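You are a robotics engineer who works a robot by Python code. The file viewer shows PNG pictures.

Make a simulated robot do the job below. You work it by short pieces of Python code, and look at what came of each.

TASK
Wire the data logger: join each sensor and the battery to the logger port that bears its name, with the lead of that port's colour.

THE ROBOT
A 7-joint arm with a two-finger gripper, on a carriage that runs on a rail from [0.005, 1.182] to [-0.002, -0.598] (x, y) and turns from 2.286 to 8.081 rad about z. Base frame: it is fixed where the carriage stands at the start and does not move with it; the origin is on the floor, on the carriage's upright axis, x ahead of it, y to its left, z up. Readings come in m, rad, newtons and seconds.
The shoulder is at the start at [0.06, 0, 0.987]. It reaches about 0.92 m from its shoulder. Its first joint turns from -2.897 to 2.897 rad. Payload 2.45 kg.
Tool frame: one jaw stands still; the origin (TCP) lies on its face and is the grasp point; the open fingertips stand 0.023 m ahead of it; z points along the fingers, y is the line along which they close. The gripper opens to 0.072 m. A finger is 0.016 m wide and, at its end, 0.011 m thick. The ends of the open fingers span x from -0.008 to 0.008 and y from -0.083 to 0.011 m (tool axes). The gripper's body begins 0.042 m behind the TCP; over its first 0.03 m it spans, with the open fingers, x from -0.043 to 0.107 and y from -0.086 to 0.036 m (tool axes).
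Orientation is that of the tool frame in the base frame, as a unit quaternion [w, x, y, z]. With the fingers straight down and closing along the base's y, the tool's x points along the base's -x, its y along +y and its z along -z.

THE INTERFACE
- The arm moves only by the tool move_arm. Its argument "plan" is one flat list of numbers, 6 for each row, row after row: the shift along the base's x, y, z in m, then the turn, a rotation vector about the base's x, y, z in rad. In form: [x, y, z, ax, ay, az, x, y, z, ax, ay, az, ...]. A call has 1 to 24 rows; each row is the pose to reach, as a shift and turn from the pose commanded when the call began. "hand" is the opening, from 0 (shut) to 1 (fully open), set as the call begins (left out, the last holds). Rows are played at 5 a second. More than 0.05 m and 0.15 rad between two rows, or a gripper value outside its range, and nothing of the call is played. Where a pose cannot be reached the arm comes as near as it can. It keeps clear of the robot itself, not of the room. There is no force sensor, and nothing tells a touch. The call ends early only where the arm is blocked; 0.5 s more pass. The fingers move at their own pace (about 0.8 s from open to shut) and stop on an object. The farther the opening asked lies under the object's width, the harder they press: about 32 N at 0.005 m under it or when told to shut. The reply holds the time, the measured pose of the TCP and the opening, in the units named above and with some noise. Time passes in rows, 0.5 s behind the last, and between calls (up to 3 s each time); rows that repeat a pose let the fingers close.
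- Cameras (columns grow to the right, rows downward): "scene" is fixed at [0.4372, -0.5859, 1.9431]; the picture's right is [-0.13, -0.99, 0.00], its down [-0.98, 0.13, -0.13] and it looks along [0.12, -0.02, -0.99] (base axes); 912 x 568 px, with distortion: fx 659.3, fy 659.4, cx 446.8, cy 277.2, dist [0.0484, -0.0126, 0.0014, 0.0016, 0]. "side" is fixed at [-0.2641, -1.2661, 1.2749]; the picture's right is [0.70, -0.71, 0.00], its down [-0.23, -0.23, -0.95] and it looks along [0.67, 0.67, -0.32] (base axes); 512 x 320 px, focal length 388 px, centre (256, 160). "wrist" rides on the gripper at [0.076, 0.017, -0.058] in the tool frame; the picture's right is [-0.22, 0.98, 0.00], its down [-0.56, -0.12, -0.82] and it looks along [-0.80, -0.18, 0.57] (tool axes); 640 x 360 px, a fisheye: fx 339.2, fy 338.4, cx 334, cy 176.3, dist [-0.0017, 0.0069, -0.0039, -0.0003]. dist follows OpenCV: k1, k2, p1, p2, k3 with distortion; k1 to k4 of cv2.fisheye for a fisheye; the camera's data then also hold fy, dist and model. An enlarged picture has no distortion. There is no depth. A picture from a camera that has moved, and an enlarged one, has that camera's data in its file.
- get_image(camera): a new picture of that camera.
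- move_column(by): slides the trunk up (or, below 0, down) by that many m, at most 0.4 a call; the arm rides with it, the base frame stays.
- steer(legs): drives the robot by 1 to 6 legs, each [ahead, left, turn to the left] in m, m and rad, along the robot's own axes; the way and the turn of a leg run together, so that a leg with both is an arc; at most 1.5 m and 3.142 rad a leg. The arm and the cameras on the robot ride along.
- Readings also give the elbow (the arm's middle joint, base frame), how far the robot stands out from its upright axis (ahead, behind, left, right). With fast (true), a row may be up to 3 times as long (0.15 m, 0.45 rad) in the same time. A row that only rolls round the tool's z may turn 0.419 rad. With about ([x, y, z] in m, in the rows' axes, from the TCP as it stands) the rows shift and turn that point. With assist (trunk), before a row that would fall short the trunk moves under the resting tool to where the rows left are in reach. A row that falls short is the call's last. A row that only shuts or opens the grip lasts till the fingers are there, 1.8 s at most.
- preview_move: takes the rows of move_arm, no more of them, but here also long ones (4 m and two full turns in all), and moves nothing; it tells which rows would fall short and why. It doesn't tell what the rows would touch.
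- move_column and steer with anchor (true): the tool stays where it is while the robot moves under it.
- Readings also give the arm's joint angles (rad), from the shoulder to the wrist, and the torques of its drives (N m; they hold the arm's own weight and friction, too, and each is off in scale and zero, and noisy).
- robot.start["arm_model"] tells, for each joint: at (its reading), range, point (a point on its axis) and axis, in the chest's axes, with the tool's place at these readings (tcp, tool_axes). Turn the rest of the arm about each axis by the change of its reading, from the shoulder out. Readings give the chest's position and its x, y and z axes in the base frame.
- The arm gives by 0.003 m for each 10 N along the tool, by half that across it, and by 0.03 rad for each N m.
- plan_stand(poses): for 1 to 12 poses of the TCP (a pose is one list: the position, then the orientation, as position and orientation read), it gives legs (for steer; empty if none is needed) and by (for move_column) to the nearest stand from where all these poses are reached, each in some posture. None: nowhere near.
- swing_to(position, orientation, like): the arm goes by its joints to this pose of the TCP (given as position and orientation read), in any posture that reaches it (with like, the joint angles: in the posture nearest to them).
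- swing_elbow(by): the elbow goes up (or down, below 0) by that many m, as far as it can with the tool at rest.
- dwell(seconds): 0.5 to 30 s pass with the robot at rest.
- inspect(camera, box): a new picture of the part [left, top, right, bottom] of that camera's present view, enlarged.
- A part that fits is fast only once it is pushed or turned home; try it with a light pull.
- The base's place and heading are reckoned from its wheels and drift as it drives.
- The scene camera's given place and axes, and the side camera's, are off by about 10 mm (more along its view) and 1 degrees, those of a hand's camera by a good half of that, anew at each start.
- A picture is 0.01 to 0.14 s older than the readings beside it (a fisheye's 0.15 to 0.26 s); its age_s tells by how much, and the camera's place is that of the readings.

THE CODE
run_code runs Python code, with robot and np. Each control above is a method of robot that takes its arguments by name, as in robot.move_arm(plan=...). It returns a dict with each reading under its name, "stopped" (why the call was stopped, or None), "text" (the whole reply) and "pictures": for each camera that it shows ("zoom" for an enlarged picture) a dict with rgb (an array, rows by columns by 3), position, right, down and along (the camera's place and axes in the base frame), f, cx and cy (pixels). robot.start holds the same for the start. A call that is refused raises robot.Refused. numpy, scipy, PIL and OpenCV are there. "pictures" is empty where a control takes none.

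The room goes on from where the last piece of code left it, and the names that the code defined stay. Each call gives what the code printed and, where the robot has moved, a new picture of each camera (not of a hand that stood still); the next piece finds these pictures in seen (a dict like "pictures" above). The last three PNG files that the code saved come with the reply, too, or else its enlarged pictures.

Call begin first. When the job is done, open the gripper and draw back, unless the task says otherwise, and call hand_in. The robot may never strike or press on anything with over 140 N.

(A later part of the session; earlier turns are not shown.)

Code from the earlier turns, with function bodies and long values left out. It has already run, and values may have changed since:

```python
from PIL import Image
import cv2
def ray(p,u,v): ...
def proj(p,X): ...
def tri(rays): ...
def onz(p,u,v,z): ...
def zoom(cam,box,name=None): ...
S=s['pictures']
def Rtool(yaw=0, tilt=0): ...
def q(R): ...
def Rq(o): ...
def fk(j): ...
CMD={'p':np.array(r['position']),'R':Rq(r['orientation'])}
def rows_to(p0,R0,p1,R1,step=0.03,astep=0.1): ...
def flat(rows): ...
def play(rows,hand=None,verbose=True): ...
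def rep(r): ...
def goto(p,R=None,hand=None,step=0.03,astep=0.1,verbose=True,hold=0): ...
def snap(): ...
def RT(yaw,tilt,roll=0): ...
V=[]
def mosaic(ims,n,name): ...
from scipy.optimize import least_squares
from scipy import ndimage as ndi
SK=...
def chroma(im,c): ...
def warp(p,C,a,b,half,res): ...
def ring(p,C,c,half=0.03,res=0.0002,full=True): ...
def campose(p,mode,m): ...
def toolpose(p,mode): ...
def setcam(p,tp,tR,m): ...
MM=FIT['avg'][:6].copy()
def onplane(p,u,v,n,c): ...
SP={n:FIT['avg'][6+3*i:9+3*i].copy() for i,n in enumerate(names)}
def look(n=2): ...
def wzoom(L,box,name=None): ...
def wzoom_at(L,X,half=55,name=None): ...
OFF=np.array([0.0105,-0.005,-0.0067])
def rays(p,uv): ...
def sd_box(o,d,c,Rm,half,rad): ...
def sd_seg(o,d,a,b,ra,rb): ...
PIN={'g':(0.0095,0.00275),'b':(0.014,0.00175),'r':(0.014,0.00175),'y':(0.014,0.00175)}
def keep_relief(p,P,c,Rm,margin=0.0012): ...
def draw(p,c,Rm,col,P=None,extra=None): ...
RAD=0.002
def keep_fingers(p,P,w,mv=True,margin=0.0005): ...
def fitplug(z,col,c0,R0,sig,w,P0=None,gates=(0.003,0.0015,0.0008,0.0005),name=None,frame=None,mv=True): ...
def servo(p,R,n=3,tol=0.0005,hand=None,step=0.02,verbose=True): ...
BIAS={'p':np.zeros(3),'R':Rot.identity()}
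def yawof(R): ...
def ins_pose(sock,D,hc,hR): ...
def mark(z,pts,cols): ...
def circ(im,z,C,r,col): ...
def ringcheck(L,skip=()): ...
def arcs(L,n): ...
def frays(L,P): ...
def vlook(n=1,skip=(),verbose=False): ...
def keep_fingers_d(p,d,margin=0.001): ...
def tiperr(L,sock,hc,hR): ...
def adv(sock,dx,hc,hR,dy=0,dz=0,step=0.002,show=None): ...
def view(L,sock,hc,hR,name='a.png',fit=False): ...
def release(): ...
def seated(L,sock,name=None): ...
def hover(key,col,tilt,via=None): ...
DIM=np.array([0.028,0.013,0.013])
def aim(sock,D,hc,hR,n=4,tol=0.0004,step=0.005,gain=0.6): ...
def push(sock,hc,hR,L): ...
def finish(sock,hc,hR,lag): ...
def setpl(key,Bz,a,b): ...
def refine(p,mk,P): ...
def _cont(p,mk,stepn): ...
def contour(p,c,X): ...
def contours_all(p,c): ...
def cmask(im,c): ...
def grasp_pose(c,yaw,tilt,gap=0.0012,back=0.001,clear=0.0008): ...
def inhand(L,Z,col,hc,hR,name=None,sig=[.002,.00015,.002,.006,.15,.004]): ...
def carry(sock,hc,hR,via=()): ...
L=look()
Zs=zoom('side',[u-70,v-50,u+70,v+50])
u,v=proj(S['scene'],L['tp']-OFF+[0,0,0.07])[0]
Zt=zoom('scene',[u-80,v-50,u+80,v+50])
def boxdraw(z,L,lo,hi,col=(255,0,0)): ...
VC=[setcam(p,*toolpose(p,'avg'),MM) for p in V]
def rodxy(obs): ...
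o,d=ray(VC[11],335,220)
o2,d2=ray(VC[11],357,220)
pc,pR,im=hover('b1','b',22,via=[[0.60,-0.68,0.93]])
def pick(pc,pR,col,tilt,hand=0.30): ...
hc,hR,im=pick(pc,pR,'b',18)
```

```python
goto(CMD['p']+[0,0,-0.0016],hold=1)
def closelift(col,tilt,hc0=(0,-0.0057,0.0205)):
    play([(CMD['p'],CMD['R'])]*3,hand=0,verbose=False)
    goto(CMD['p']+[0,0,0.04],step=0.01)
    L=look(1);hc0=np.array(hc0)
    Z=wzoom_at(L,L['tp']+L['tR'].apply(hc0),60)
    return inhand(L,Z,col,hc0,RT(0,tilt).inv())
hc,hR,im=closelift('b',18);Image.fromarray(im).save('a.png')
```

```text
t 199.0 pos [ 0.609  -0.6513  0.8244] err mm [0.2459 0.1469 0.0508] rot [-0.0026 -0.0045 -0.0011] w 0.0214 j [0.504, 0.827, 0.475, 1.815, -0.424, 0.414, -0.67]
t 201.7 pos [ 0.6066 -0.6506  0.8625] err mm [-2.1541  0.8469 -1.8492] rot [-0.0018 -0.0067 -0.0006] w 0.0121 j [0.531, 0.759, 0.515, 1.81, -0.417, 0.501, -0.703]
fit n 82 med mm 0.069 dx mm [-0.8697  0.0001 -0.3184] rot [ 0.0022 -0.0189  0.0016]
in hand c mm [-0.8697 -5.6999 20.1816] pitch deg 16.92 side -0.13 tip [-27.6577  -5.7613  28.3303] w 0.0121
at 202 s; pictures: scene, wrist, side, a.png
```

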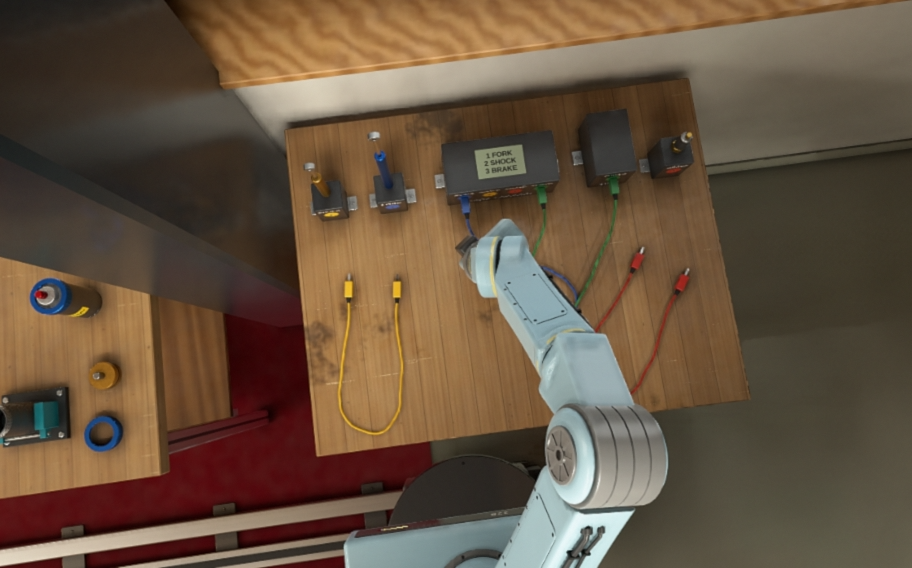

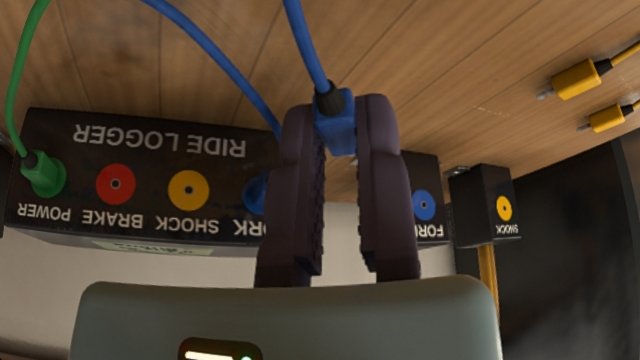

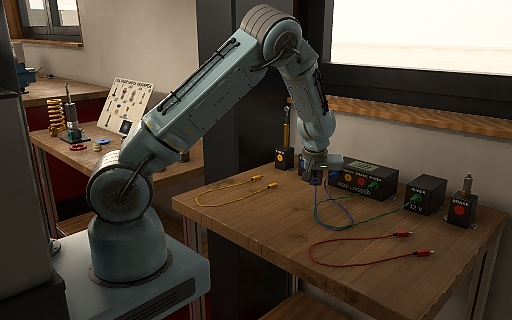

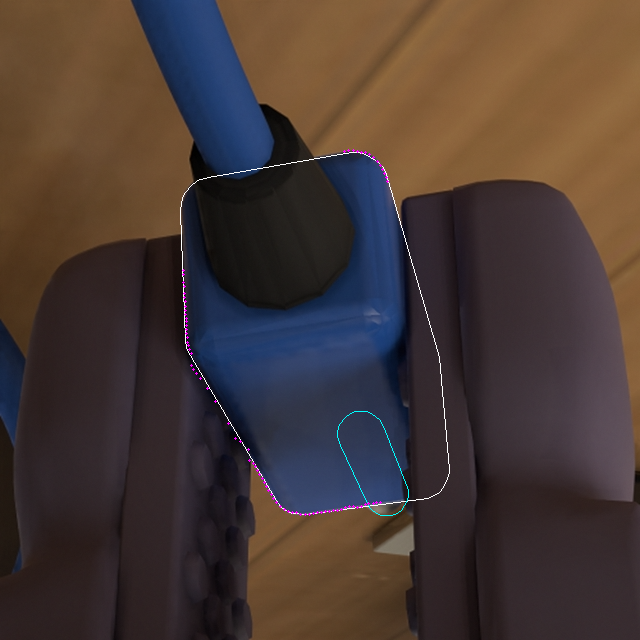

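```python
def inhand(L,Z,col,hc,hR,name=None,sig=[.002,.0003,.002,.006,.03,.004],pitch=None):
    a=hR.apply([1,0,0]);hR=RT(0,np.degrees(np.arctan2(a[2],-a[0])) if pitch is None else pitch).inv();hc=np.array([hc[0],-L['w']/2+0.0001,hc[2]])
    c0=L['tp']+L['tR'].apply(hc);R0=L['tR']*hR
    c,R,im=fitplug(Z,col,c0,R0,sig,L['w'],frame=L['tR'],name=name,mv=False,gates=(0.0015,0.0007,0.0003,0.00015))
    hc=L['tR'].inv().apply(c-L['tp']);hR=L['tR'].inv()*R
    a=hR.apply([1,0,0])
    print('in hand c mm',hc*1e3,'pitch deg %.2f'%np.degrees(np.arctan2(a[2],-a[0])),'side %.2f'%np.degrees(a[1]),'tip',(hc+a*(DIM[0]/2+PIN[col][0]))*1e3,'w',L['w'])
    return hc,hR,im
goto([0.625,-0.55,0.868],RT(0.2,18),step=0.012,astep=0.06)
L=look(1);Z=wzoom_at(L,L['tp']+L['tR'].apply(hc),60)
hc,hR,im=inhand(L,Z,'b',hc,hR,pitch=18);Image.fromarray(im).save('a.png')
zoom('side',[290,150,400,240],'b.png');
```

```text
t 204.4 pos [ 0.623  -0.5503  0.8684] err mm [-2.  -0.3  0.4] rot [ 0.0027 -0.0003  0.0011] w 0.0116 j [0.049, 0.691, 0.162, 1.813, -0.276, 0.387, -0.08]
fit n 74 med mm 0.028 dx mm [-0.1613 -0.0325  0.1788] rot [ 0.0017 -0.0225  0.0012]
in hand c mm [-1.031  -5.7325 20.3605] pitch deg 16.71 side -0.09 tip [-27.8483  -5.7782  28.4122] w 0.0116
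at 205 s; pictures: scene, wrist, side, a.png, b.png
```

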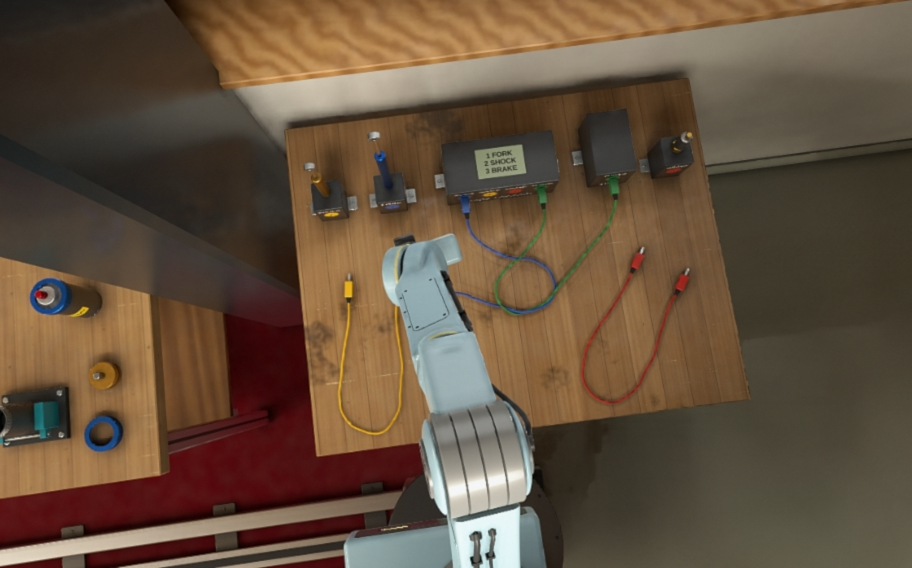

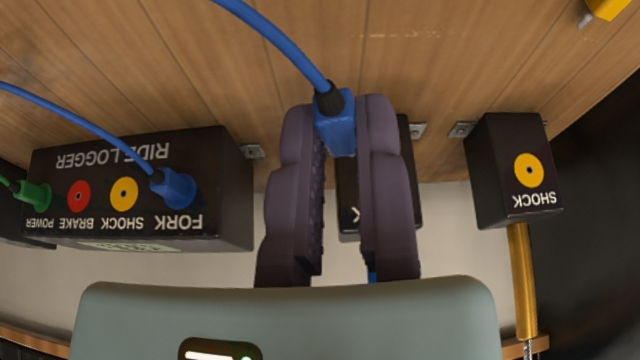

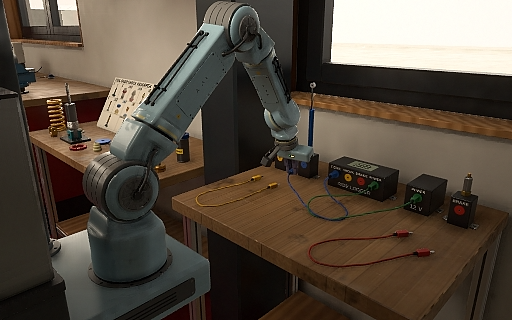

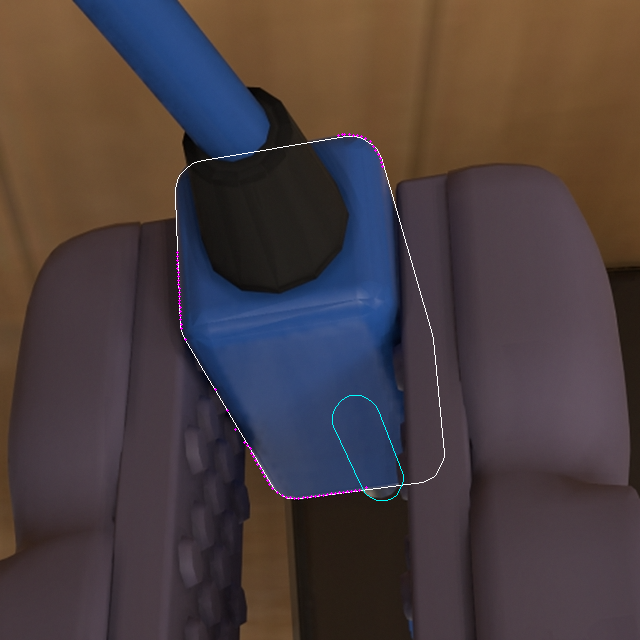

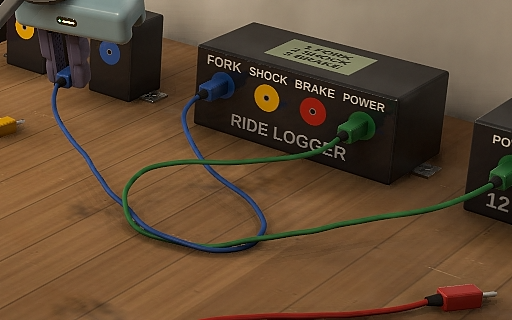

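```python
AO=np.array([0,0.0001,0.0004])
hc,hR,L=carry('fork',hc,hR)
```

```text
t 206.2 pos [ 0.6522 -0.5236  0.8666] err mm [ 0.194   1.1884 -0.3345] rot [ 0.0025 -0.0074  0.0015] w 0.0116 j [-0.106, 0.745, 0.037, 1.677, -0.281, 0.496, 0.138]
   rings [('shock', 48), ('Lshock', 38), ('Lbrake', 48)] corr mm [ 0.2483  0.1228 -0.1539] [-0.0009 -0.0001  0.0003] med 0.052
  D 23.5  y 1.09  z 0.13  ang [0.0017 0.0062]
  D 24.5  y 0.19  z 0.11  ang [0.002 0.006]
   rings [('shock', 48), ('Lshock', 37), ('Lbrake', 48)] corr mm [-0.3334  0.033  -0.7732] [-0.0002  0.0002 -0.0001] med 0.051
  D 18.4  y -0.56  z 0.80  ang [0.0018 0.0069]
  D 16.1  y 1.21  z 0.64  ang [0.001 0.006]
  D 16.3  y 0.12  z 0.72  ang [0.0019 0.0062]
tq [0.32, -27.65, 0.2, -6.81, -0.09, -0.3, 0.04]
at 212 s; pictures: scene, wrist, side, a.png
```

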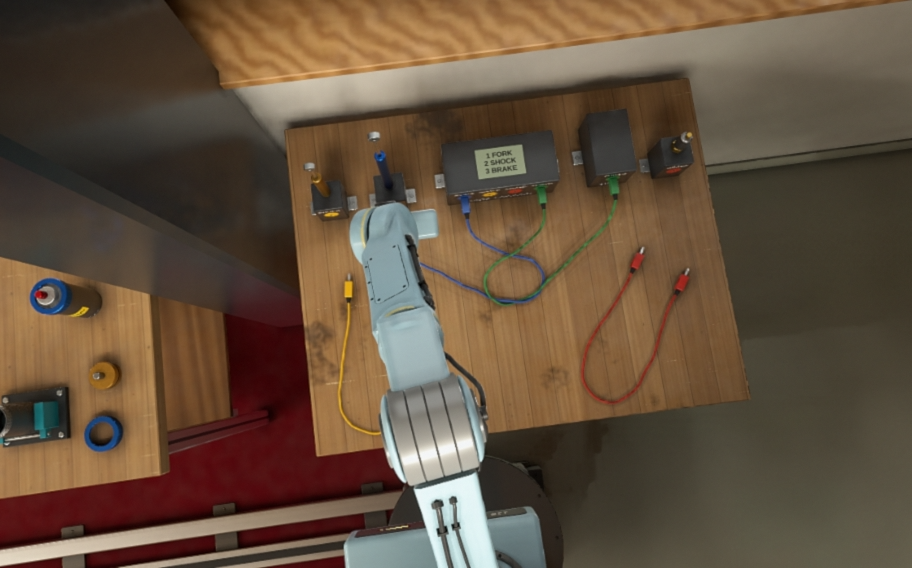

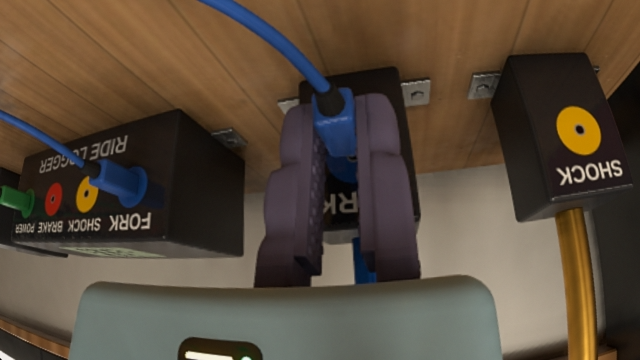

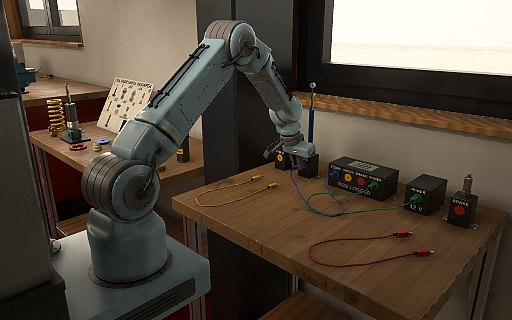

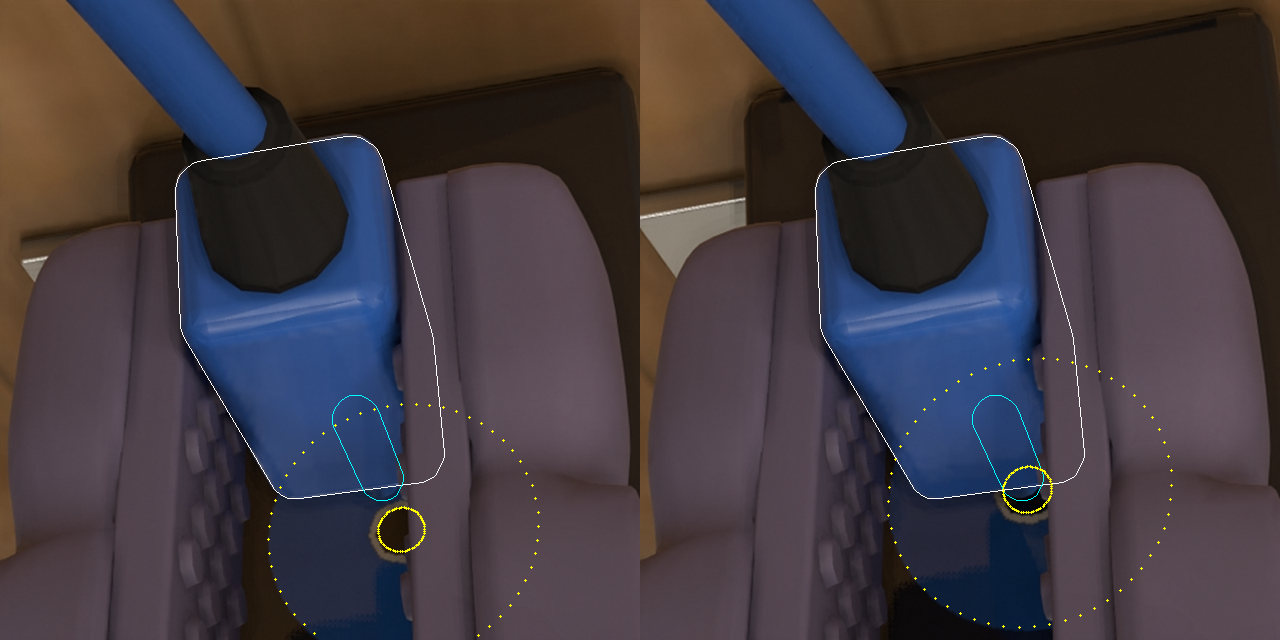

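```python
ok,L,lag=push('fork',hc,hR,L)
if ok: finish('fork',hc,hR,lag)
else: view(L,'fork',hc,hR)
```

```text
cmdD 13.0  D 12.8  y -0.41  z -0.32  ang [0.0017 0.006 ] w 0.0116 tq [1.07, -27.71, 0.86, -6.31, -0.14, -0.3, 0.03]
  cmdD 9.0  D 10.0  y -0.02  z 0.30  ang [0.0056 0.0042] w 0.0116 tq [2.71, -28.19, -0.2, -7.96, -0.3, -0.59, 0.11]
  cmdD 5.0  D 6.2  y 0.17  z 0.25  ang [0.0039 0.0059] w 0.0116 tq [1.87, -28.09, -0.36, -8.05, -0.37, -0.75, 0.14]
  cmdD 1.0  D 4.1  y 0.20  z 0.19  ang [ 0.0016 -0.0032] w 0.0116 tq [2.04, -30.16, -0.95, -11.04, -0.47, -1.73, -0.02]
  cmdD -3.0  D 0.1  y 0.17  z 0.22  ang [ 0.0016 -0.0021] w 0.0116 tq [1.87, -29.67, -0.53, -9.94, -0.46, -1.52, 0.01]
  cmdD -5.0  D -0.3  y 0.15  z 0.15  ang [-0.0009 -0.0048] w 0.0116 tq [1.45, -29.78, -0.15, -11.41, -0.4, -2.02, -0.05]
  cmdD -7.0  D -0.3  y 0.13  z 0.08  ang [-0.0029 -0.0109] w 0.0116 tq [2.35, -30.23, -0.97, -13.46, -0.65, -2.81, -0.12]
  cmdD 0.3  D -0.2  y 0.13  z 0.26  ang [0.0014 0.0027] w 0.0116 tq [2.44, -28.75, -0.45, -6.41, -0.33, -0.27, 0.08]
  cmdD 2.3  D -0.1  y 0.07  z 0.26  ang [0.0033 0.0071] w 0.0116 tq [1.8, -28.42, -0.47, -5.27, -0.21, 0.39, 0.15]
  cmdD -0.2  D -0.1  y 0.04  z 0.26  ang [0.0019 0.0023] w 0.0116 tq [2.6, -27.75, -0.28, -7.75, -0.34, -0.54, 0.06]
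t 227.4 pos [ 0.694  -0.5211  0.8982] err mm [0.3376 0.2519 0.2317] rot [-0.0038 -0.0032  0.0034] w 0.0215 j [-0.099, 0.782, 0.045, 1.473, -0.314, 0.7, 0.049]
   rings [('shock', 48), ('Lshock', 48), ('Lbrake', 48)] corr mm [-0.1025  0.1175 -0.1721] [-0.0005 -0.0002  0.0003] med 0.056
fit n 89 med mm 0.009 dx mm [ 0.0811 -0.3887  0.1633] rot [0.0012 0.0028 0.0155]
at 228 s; pictures: scene, wrist, side, a.png, b.png
```

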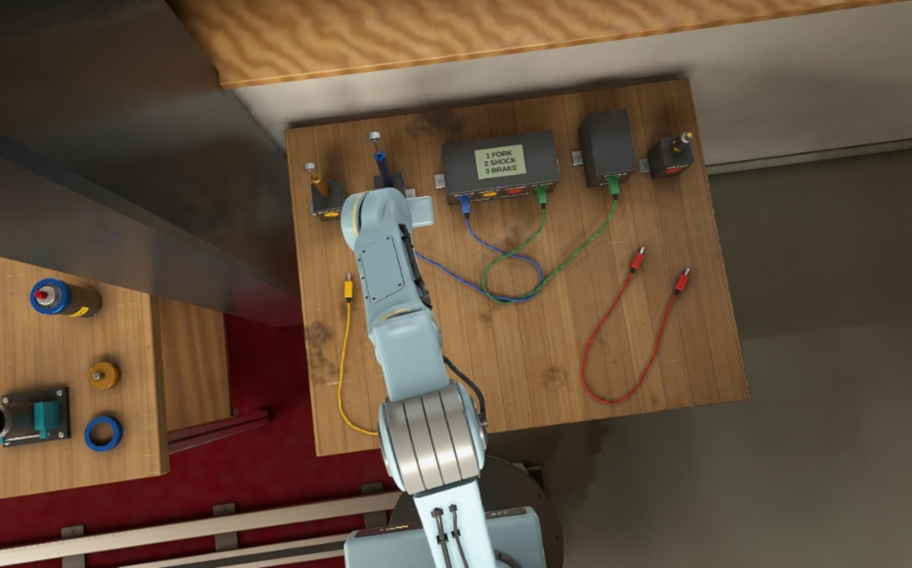

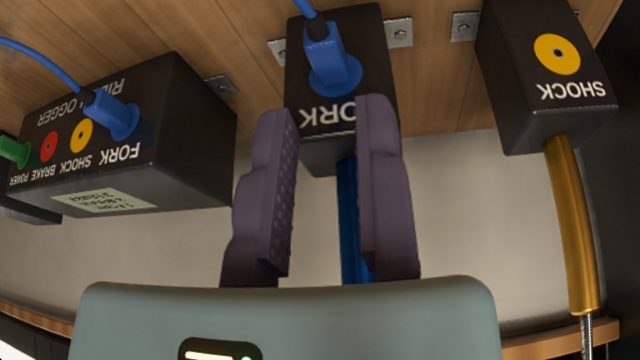

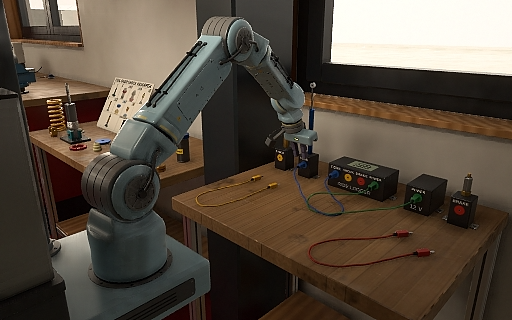

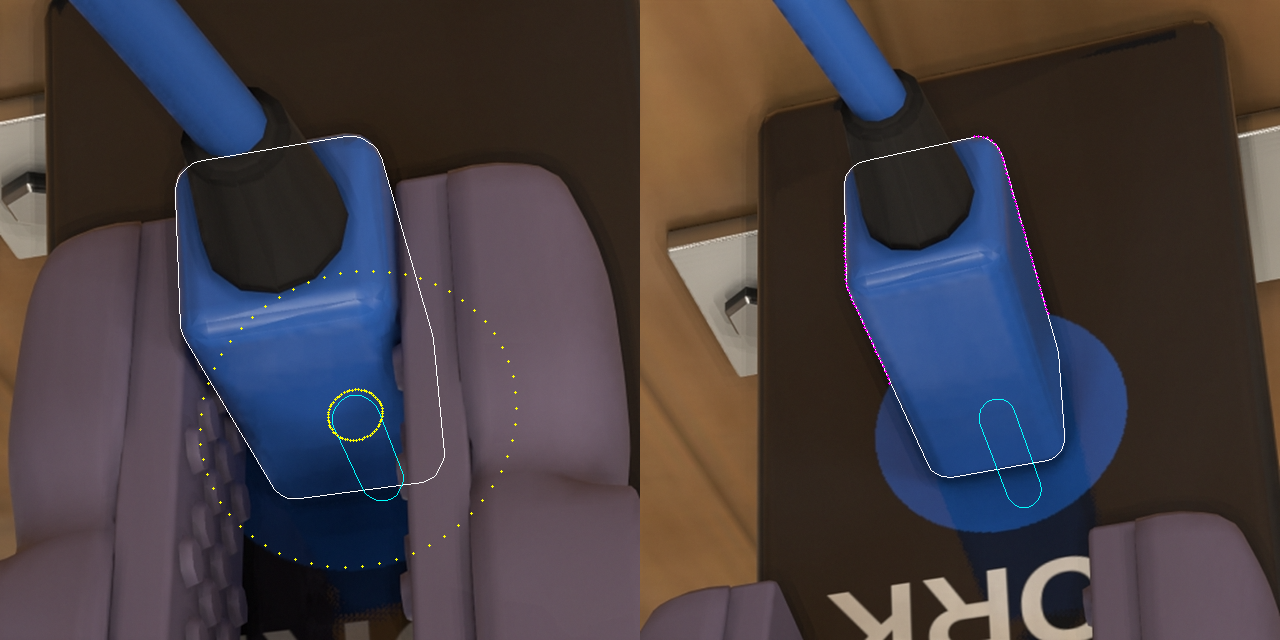

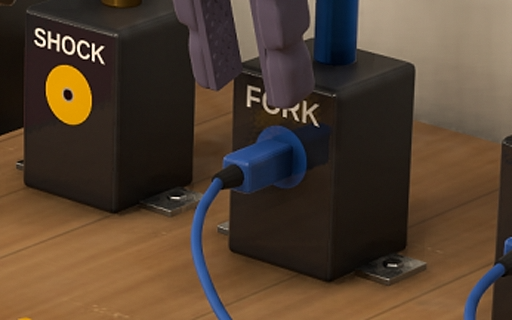

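```python
goto([0.64,-0.53,0.91],step=0.02)
def vxy(obs):
    A_=[];b_=[]
    for p,u,v in obs:
        o,d=ray(p,u,v);n=np.array([-d[1],d[0]]);n/=np.linalg.norm(n);A_.append(n);b_.append(n@o[:2])
    return np.linalg.lstsq(np.array(A_),np.array(b_),rcond=None)[0]+OFF[:2]
print(vxy([(S['scene'],0,160),(S['side'],233,100)]),vxy([(S['scene'],168,0),(S['side'],296,60)]),vxy([(S['scene'],0,215),(S['side'],200,100)]))
for u,v in [(560,100),(548,200),(553,290),(588,5)]:
    print(onplane(VC[11],u,v,[1,0,0],0.90))
p,R=ins_pose('shock',-0.007,hc,hR)
print(robot.preview_move(plan=flat([(p+[-0.05,0,0.03],R),(p,R)]))['text'])
```

```text
t 228.8 pos [ 0.637  -0.5327  0.9118] err mm [-3.  -2.7  1.8] rot [-0.0015 -0.0032  0.0017] w 0.0215 j [-0.094, 0.649, 0.04, 1.709, -0.288, 0.576, 0.093]
[ 0.646  -0.2686] [ 0.9565 -0.2918] [0.7697 0.0833]
[ 0.9    -0.2493  0.7492]
[ 0.9    -0.3043  0.88  ]
[ 0.9    -0.3128  0.989 ]
[ 0.9    -0.1177  0.5756]
every row is in reach
at 229 s; pictures: scene, wrist, side
```

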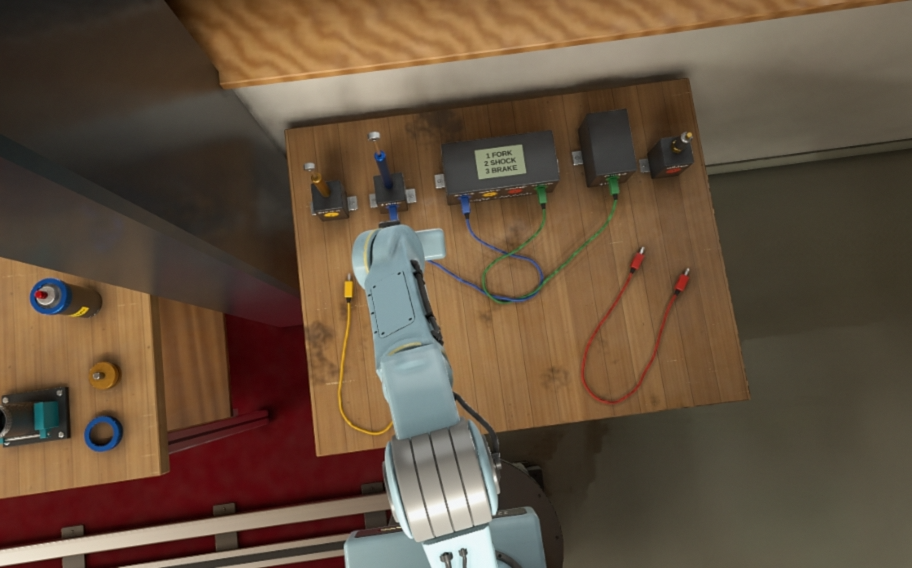

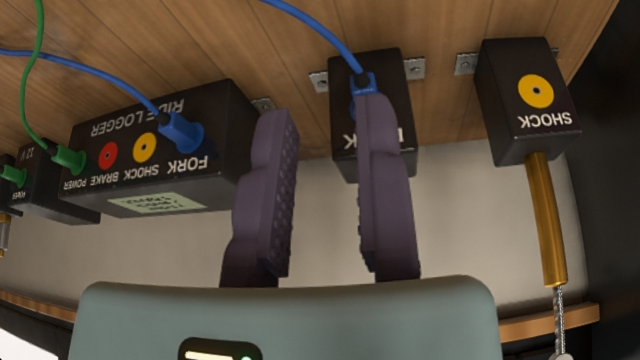

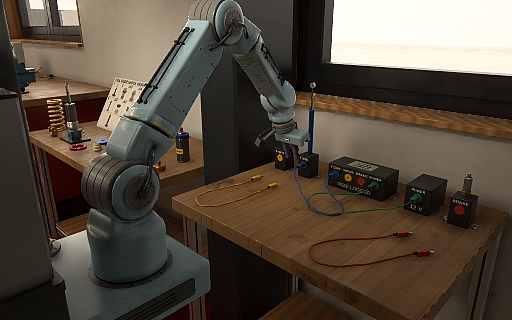

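```python
pc,pR,im=hover('y1','y',18)
Image.fromarray(im).save('a.png')
```

```text
fit n 151 med mm 0.012 dx mm [-0.7061  3.906  -0.2305] rot [-0.0025  0.0051 -0.0008]
plug [ 0.5924 -0.436   0.8063] yaw -0.14332478481101574
at 232 s; pictures: scene, wrist, side, a.png
```

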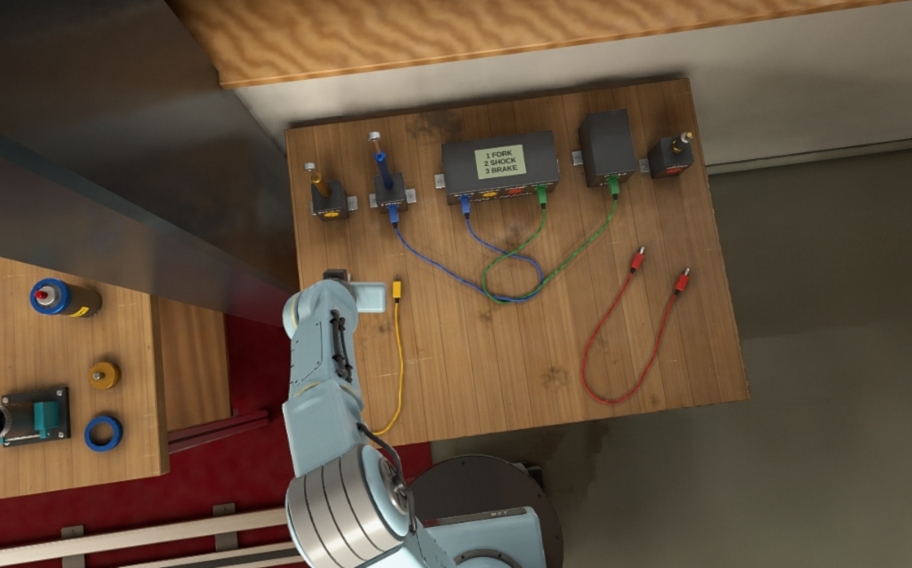

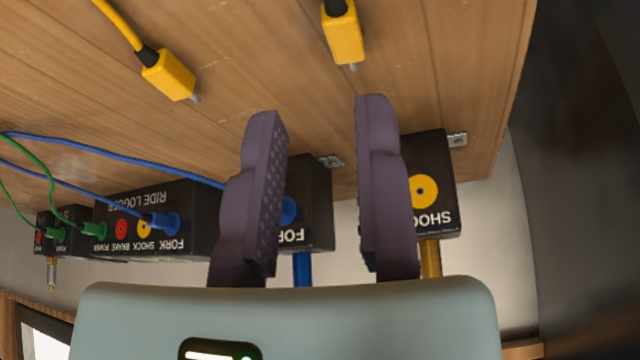

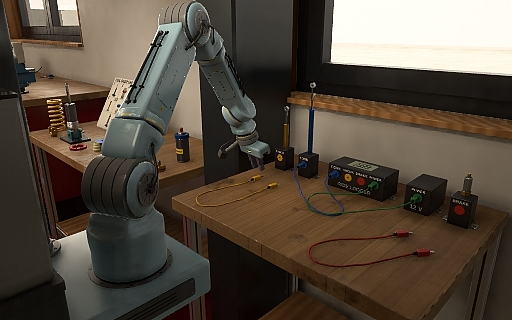

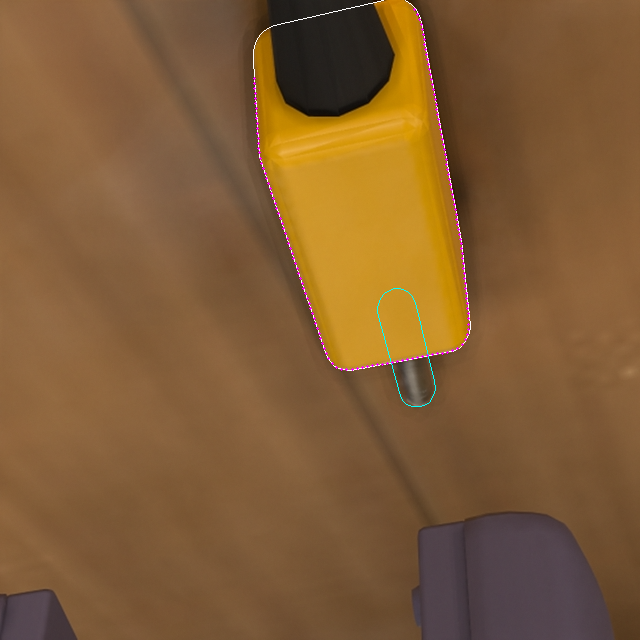

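```python
def pick(pc,pR,col,tilt,hand=0.32):
    gp,gR=grasp_pose(pc,yawof(pR),tilt,gap=0.003)
    L=servo(gp+[0,0,0.018],gR,n=1,tol=0.001,hand=hand,verbose=False)
    Z=wzoom_at(L,pc,60)
    pc2,pR2,im0=fitplug(Z,col,pc,pR,[.003,.003,.0004,.01,.02,.1],L['w'],gates=(0.003,0.0015,0.0005),mv=False)
    gp,gR=grasp_pose(pc2,yawof(pR2),tilt,gap=0.0027)
    L=servo(gp+[0,0,0.0003],gR,n=1,tol=0.0012,step=0.006)
    Z=wzoom_at(L,pc2,60)
    pc3,pR3,im0=fitplug(Z,col,pc2,pR2,[.002,.002,.0007,.005,.005,.01],L['w'],mv=False,gates=(0.002,0.001,0.0005))
    hc0=L['tR'].inv().apply(pc3-L['tp']);print('before closing',hc0*1e3)
    if not(abs(hc0[0])<0.004 and -0.013<hc0[1]<-0.006 and 0.017<hc0[2]<0.0235):
        print('not closing');return None,None,im0
    if hc0[2]>0.0215:
        goto(CMD['p']+[0,0,0.0205-hc0[2]],hold=1,verbose=False);hc0[2]=0.0207
    hc,hR,im1=closelift(col,tilt,hc0)
    return hc,hR,np.hstack([im0,im1])
hc,hR,im=pick(pc,pR,'y',18);Image.fromarray(im).save('a.png')
```

```text
fit n 143 med mm 0.020 dx mm [-0.3927  0.1853  0.2441] rot [ 0.002  -0.009   0.0014]
  servo err mm [-1.5703 -0.7642 -0.968 ] [ 0.0001 -0.0025  0.0015]
  servo err mm [ 0.3936 -1.0841  0.0005] [-0.0001 -0.0022  0.0008]
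fit n 100 med mm 0.048 dx mm [-1.7146  0.7858  0.3598] rot [ 0.0006  0.0013 -0.0023]
before closing [ 0.4041 -9.4223 19.3929]
t 241.4 pos [ 0.5864 -0.4241  0.8647] err mm [-2.0917  0.6384 -0.1444] rot [ 0.0008 -0.0015 -0.0013] w 0.0114 j [-0.468, 0.688, -0.154, 1.829, -0.257, 0.417, 0.536]
fit n 64 med mm 0.027 dx mm [-1.5155 -0.016   1.256 ] rot [ 0.0004  0.0093 -0.0005]
in hand c mm [-1.1114 -5.616  20.6489] pitch deg 18.53 side 0.02 tip [-27.6591  -5.6057  29.5494] w 0.0114
at 242 s; pictures: scene, wrist, side, a.png
```

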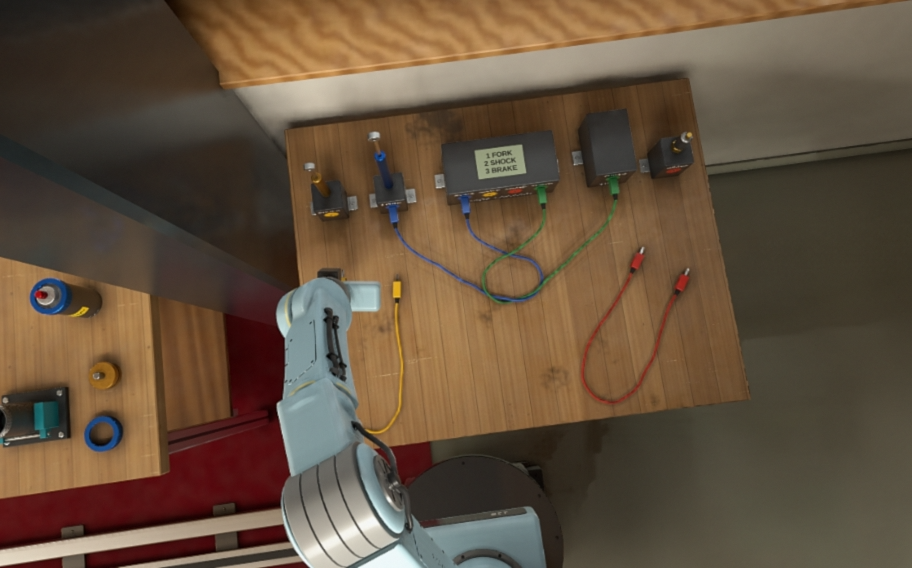

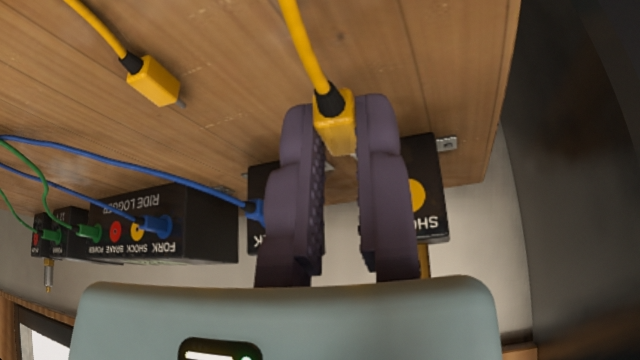

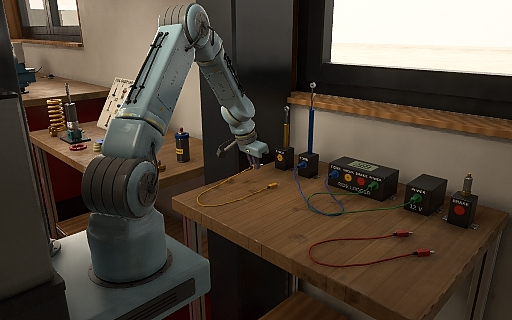

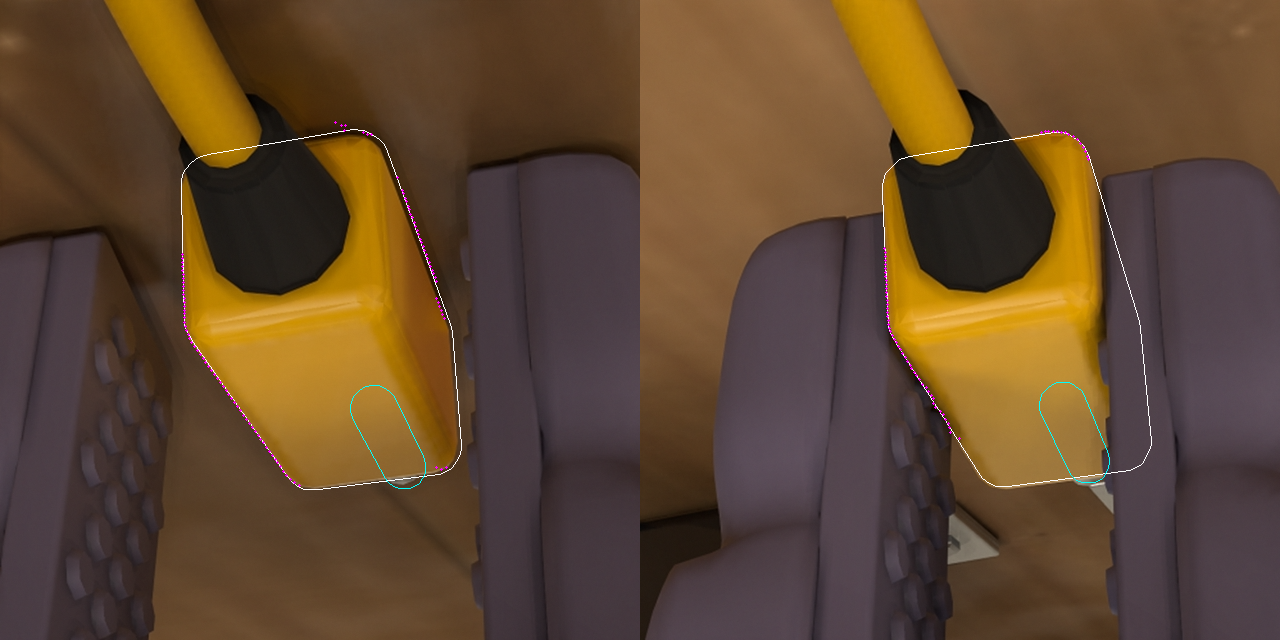

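```python
def model_edges(z,c,Rm,rng=6):
    sg=np.array([[i,j,k] for i in(-1,1) for j in(-1,1) for k in(-1,1)])*(DIM/2-RAD)
    sp=np.random.RandomState(0).randn(300,3);sp/=np.linalg.norm(sp,axis=1)[:,None]
    H=cv2.convexHull(proj(z,c+((sg[:,None]+RAD*sp[None]).reshape(-1,3))@Rm.T).astype(np.float32))[:,0].astype(float)
    H=np.vstack([H,H[:1]]);s_=np.r_[0,np.cumsum(np.linalg.norm(np.diff(H,axis=0),axis=1))]
    at=lambda t:np.stack([np.interp(t%s_[-1],s_,H[:,0]),np.interp(t%s_[-1],s_,H[:,1])],1)
    t=np.arange(0,s_[-1],4.);P=at(t);Tn=at(t+3)-at(t-3);Tn/=np.linalg.norm(Tn,axis=1)[:,None];N=Tn[:,::-1]*[1,-1]
    f=cv2.GaussianBlur(z['rgb'].astype(np.float32),(0,0),0.8);u=np.arange(-rng,rng+.01,0.25);prof=0
    for k in(-2,-1,0,1,2):
        Q=P[:,None]+u[None,:,None]*N[:,None]+k*Tn[:,None]
        prof=prof+np.stack([ndi.map_coordinates(f[...,ch],[Q[...,1],Q[...,0]],order=1,mode='nearest') for ch in range(3)],-1)/5
    g=np.linalg.norm(prof[:,4:]-prof[:,:-4],axis=2);k=g.argmax(1)
    ok=(k>0)&(k<g.shape[1]-1)&(g.max(1)>5)
    return (P+u[2:-2][k][:,None]*N)[ok]
def inhand2(L,Z,col,hc,hR,pitch,sig=[.002,.0003,.002,.006,.03,.004]):
    c=L['tp']+L['tR'].apply(hc);R=L['tR']*hR
    R0=L['tR']*RT(0,pitch).inv()
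    for rng in (8,5):
        P0=model_edges(Z,c,R.as_matrix(),rng)
        h=L['tR'].inv().apply(c-L['tp']);c0=L['tp']+L['tR'].apply([h[0],-L['w']/2+0.0001,h[2]])
        c,R,im=fitplug(Z,col,c0,R0,sig,L['w'],frame=L['tR'],P0=P0,mv=False,gates=(0.001,0.0004,0.0002))
    hc=L['tR'].inv().apply(c-L['tp']);hR=L['tR'].inv()*R;a=hR.apply([1,0,0])
    print('in hand c mm',hc*1e3,'pitch deg %.2f'%np.degrees(np.arctan2(a[2],-a[0])),'side %.2f'%np.degrees(a[1]),'tip',(hc+a*(DIM[0]/2+PIN[col][0]))*1e3,'w',L['w'])
    return hc,hR,im
goto([0.61,-0.425,0.875],RT(0,18),step=0.012,astep=0.06)
L=look(1);Z=wzoom_at(L,L['tp']+L['tR'].apply(hc),60)
hc,hR,im=inhand2(L,Z,'y',hc,hR,18);Image.fromarray(im).save('b.png')
hc,hR,L=carry('shock',hc,hR)
```

```text
t 243.0 pos [ 0.609  -0.4244  0.8757] err mm [-1.   0.6  0.7] rot [-0.0033 -0.001  -0.0046] w 0.0114 j [-0.372, 0.695, -0.059, 1.761, -0.293, 0.457, 0.374]
fit n 103 med mm 0.024 dx mm [-0.2562 -0.0804  0.1117] rot [ 0.0005 -0.0043  0.0002]
fit n 104 med mm 0.022 dx mm [-0.0436 -0.0919  0.0466] rot [ 0.0004 -0.0047  0.0002]
in hand c mm [-1.4112 -5.6919 20.8071] pitch deg 17.73 side -0.02 tip [-28.0815  -5.7003  29.3333] w 0.0114
t 244.6 pos [ 0.6493 -0.4175  0.8671] err mm [-2.4006  2.1573  0.0969] rot [-0.0034 -0.0057  0.0013] w 0.0114 j [-0.342, 0.784, -0.038, 1.593, -0.304, 0.546, 0.319]
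   rings [('Lshock', 23)] corr mm [-0.0619 -0.0359 -0.0103] [ 0.     -0.     -0.0001] med 0.053
  D 23.4  y 1.04  z -1.65  ang [-0.0001 -0.0013]
  D 24.5  y 0.52  z 1.03  ang [ 0.0008 -0.0006]
   rings [('Lshock', 22)] corr mm [ 0.      0.0202 -0.1935] [0.0005 0.0001 0.0001] med 0.038
  D 17.0  y 0.20  z 0.82  ang [ 0.0002 -0.    ]
  D 17.2  y 0.67  z 0.92  ang [0.0007 0.    ]
  D 17.3  y 0.66  z 0.91  ang [0.0007 0.    ]
  D 17.2  y 0.67  z 0.91  ang [0.0007 0.    ]
  D 17.3  y 0.77  z -0.08  ang [ 0.0003 -0.0016]
tq [0.97, -28.78, 0.13, -7.03, -0.23, -0.26, 0.07]
at 252 s; pictures: scene, wrist, side, b.png, a.png
```

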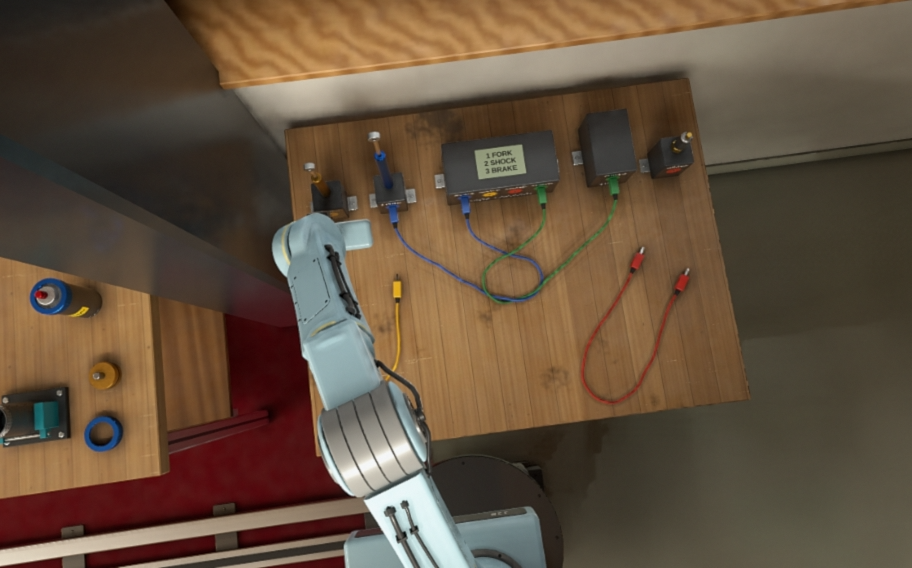

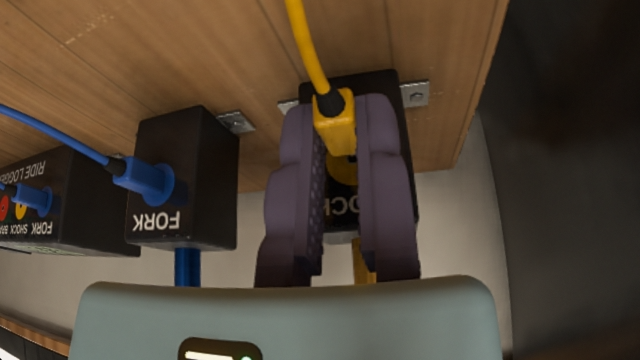

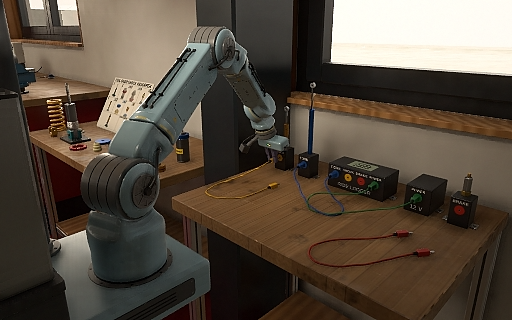

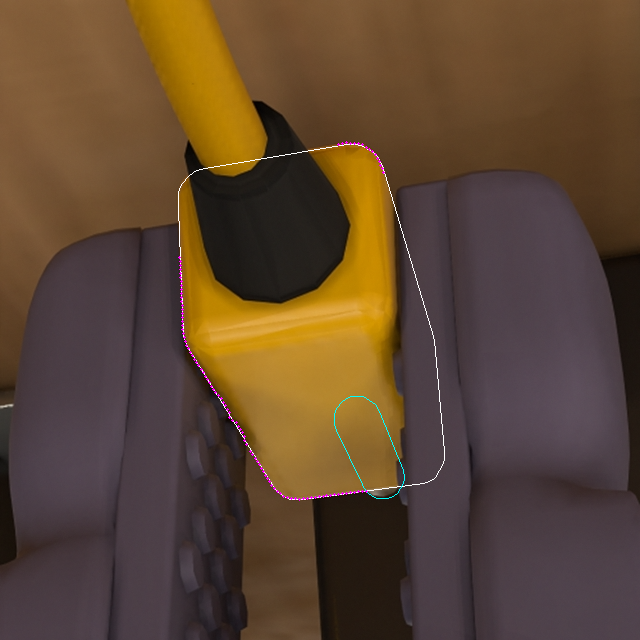

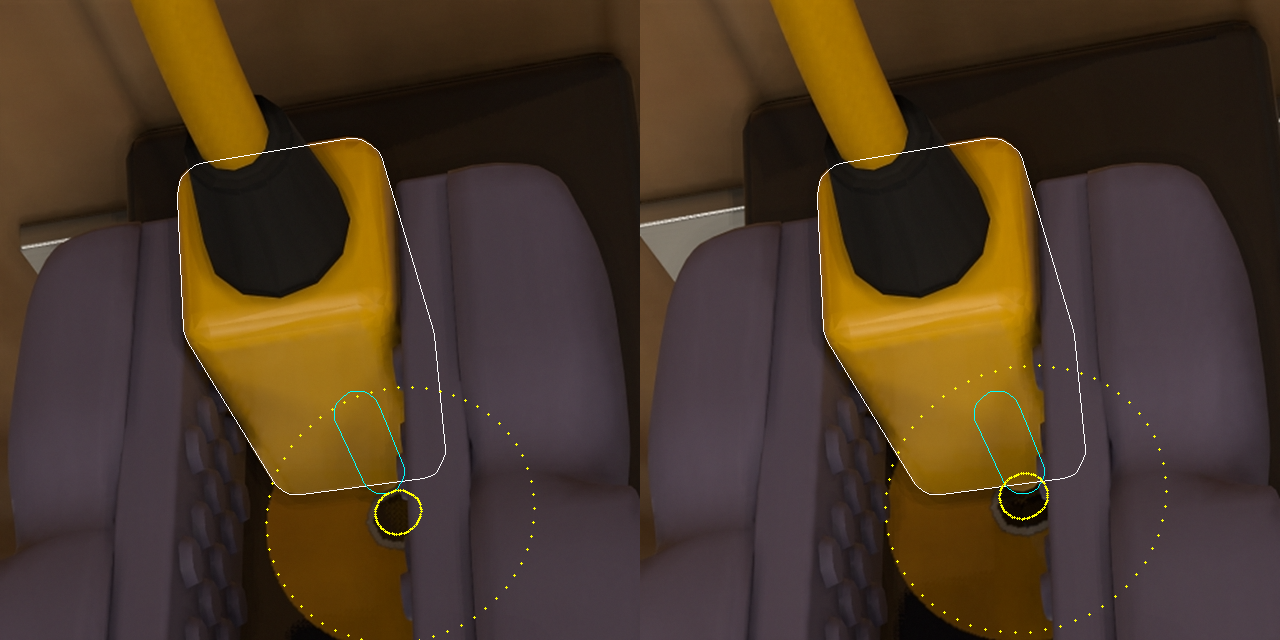

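```python
def target_arc(L,sock,hc,hR):
    col=SK[sock][1];Z=wzoom_at(L,SP[sock],58);Z['w']=L['w']
    ch=cv2.GaussianBlur(chroma(Z['rgb'],col),(0,0),1.2);C=SP[sock].copy();C0=C.copy()
    for rng in (0.0025,0.0012):
        a=np.linspace(0,2*np.pi,120,endpoint=False);U=np.stack([0*a,np.cos(a),np.sin(a)],1)
        rr=np.arange(0.012-rng,0.012+rng,0.00005)
        X=C+rr[None,:,None]*U[:,None];uv=proj(Z,X.reshape(-1,3)).reshape(len(a),len(rr),2)
        k=np.ones(len(a),bool)
        for j in (0,-1):
            d=rays(Z,uv[:,j]);Rm=L['tR'].as_matrix()
            k&=sd_box(Z['position'],d,L['tp']+Rm@[0,0.008,-0.008],Rm,[0.009,0.008,0.032],0.0001)>0.0002
            k&=sd_box(Z['position'],d,L['tp']+Rm@[0,-L['w']-0.0085,-0.008],Rm,[0.008,0.008,0.032],0.0001)>0
            k&=sd_box(Z['position'],d,L['tp']+L['tR'].apply(hc),(L['tR']*hR).as_matrix(),DIM/2,RAD)>0.0003
        v=ndi.map_coordinates(ch,[uv[...,1],uv[...,0]],order=1,mode='nearest')
        g=v[:,:-6]-v[:,6:];j=g.argmax(1);k&=(g.max(1)>4)&(j>0)&(j<g.shape[1]-1)
        if k.sum()<8: return None,Z
        Q=(C+rr[3:-3][j][:,None]*U)[k]
        f=least_squares(lambda x:np.r_[(np.linalg.norm(Q[:,1:]-C0[1:]-x,axis=1)-0.012)*1e3,x*60],C[1:]-C0[1:],loss='soft_l1',f_scale=0.08,x_scale=0.001)
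        C=C0+np.r_[0,f.x]
    print('   arc n',k.sum(),'ring seen at mm',f.x*1e3,'med %.3f'%np.median(np.abs(f.fun[:-2])))
    return C-C0,Z
def tlook(sock,hc,hR,verbose=False):
    L=vlook(verbose=verbose);d,Z=target_arc(L,sock,hc,hR)
    if d is None: print('no arc');return L
    tp=L['tp']-d;o=setcam(L,tp,L['tR'],MM);o['tp']=tp;return o
def aim(sock,D,hc,hR,n=5,tol=0.0005,step=0.005,gain=0.8):
    p,R=ins_pose(sock,D,hc,hR)
    goto(p+BIAS['p'],BIAS['R']*R,step=step,verbose=False,hold=1)
    for i in range(n+1):
        L=tlook(sock,hc,hR);e,ang=tiperr(L,sock,hc,hR)
        print('  D %.1f  y %.2f  z %.2f  ang'%(-e[0]*1e3,e[1]*1e3,e[2]*1e3),ang)
        e[0]+=D;e-=AO
        if i==n or (np.abs(e[1:]).max()<tol and abs(e[0])<0.0015): break
        if np.abs(e).max()>0.006: print('large');break
        BIAS['p']=BIAS['p']-gain*e
        goto(p+BIAS['p'],BIAS['R']*R,verbose=False,hold=1)
    return L
AO=np.array([0,0.0001,0.0001])
L=aim('shock',0.017,hc,hR)
Z,im=view(L,'shock',hc,hR)
```

```text
arc n 21 ring seen at mm [0.0653 0.767 ] med 0.017
  D 17.3  y 0.70  z -0.82  ang [ 0.0003 -0.0016]
   arc n 22 ring seen at mm [0.4871 0.725 ] med 0.012
  D 16.7  y 0.09  z -0.41  ang [ 0.0008 -0.0006]
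   arc n 21 ring seen at mm [0.0287 0.8133] med 0.004
  D 16.0  y 0.00  z 0.39  ang [-0.0003 -0.0004]
at 256 s; pictures: scene, wrist, side, a.png
```

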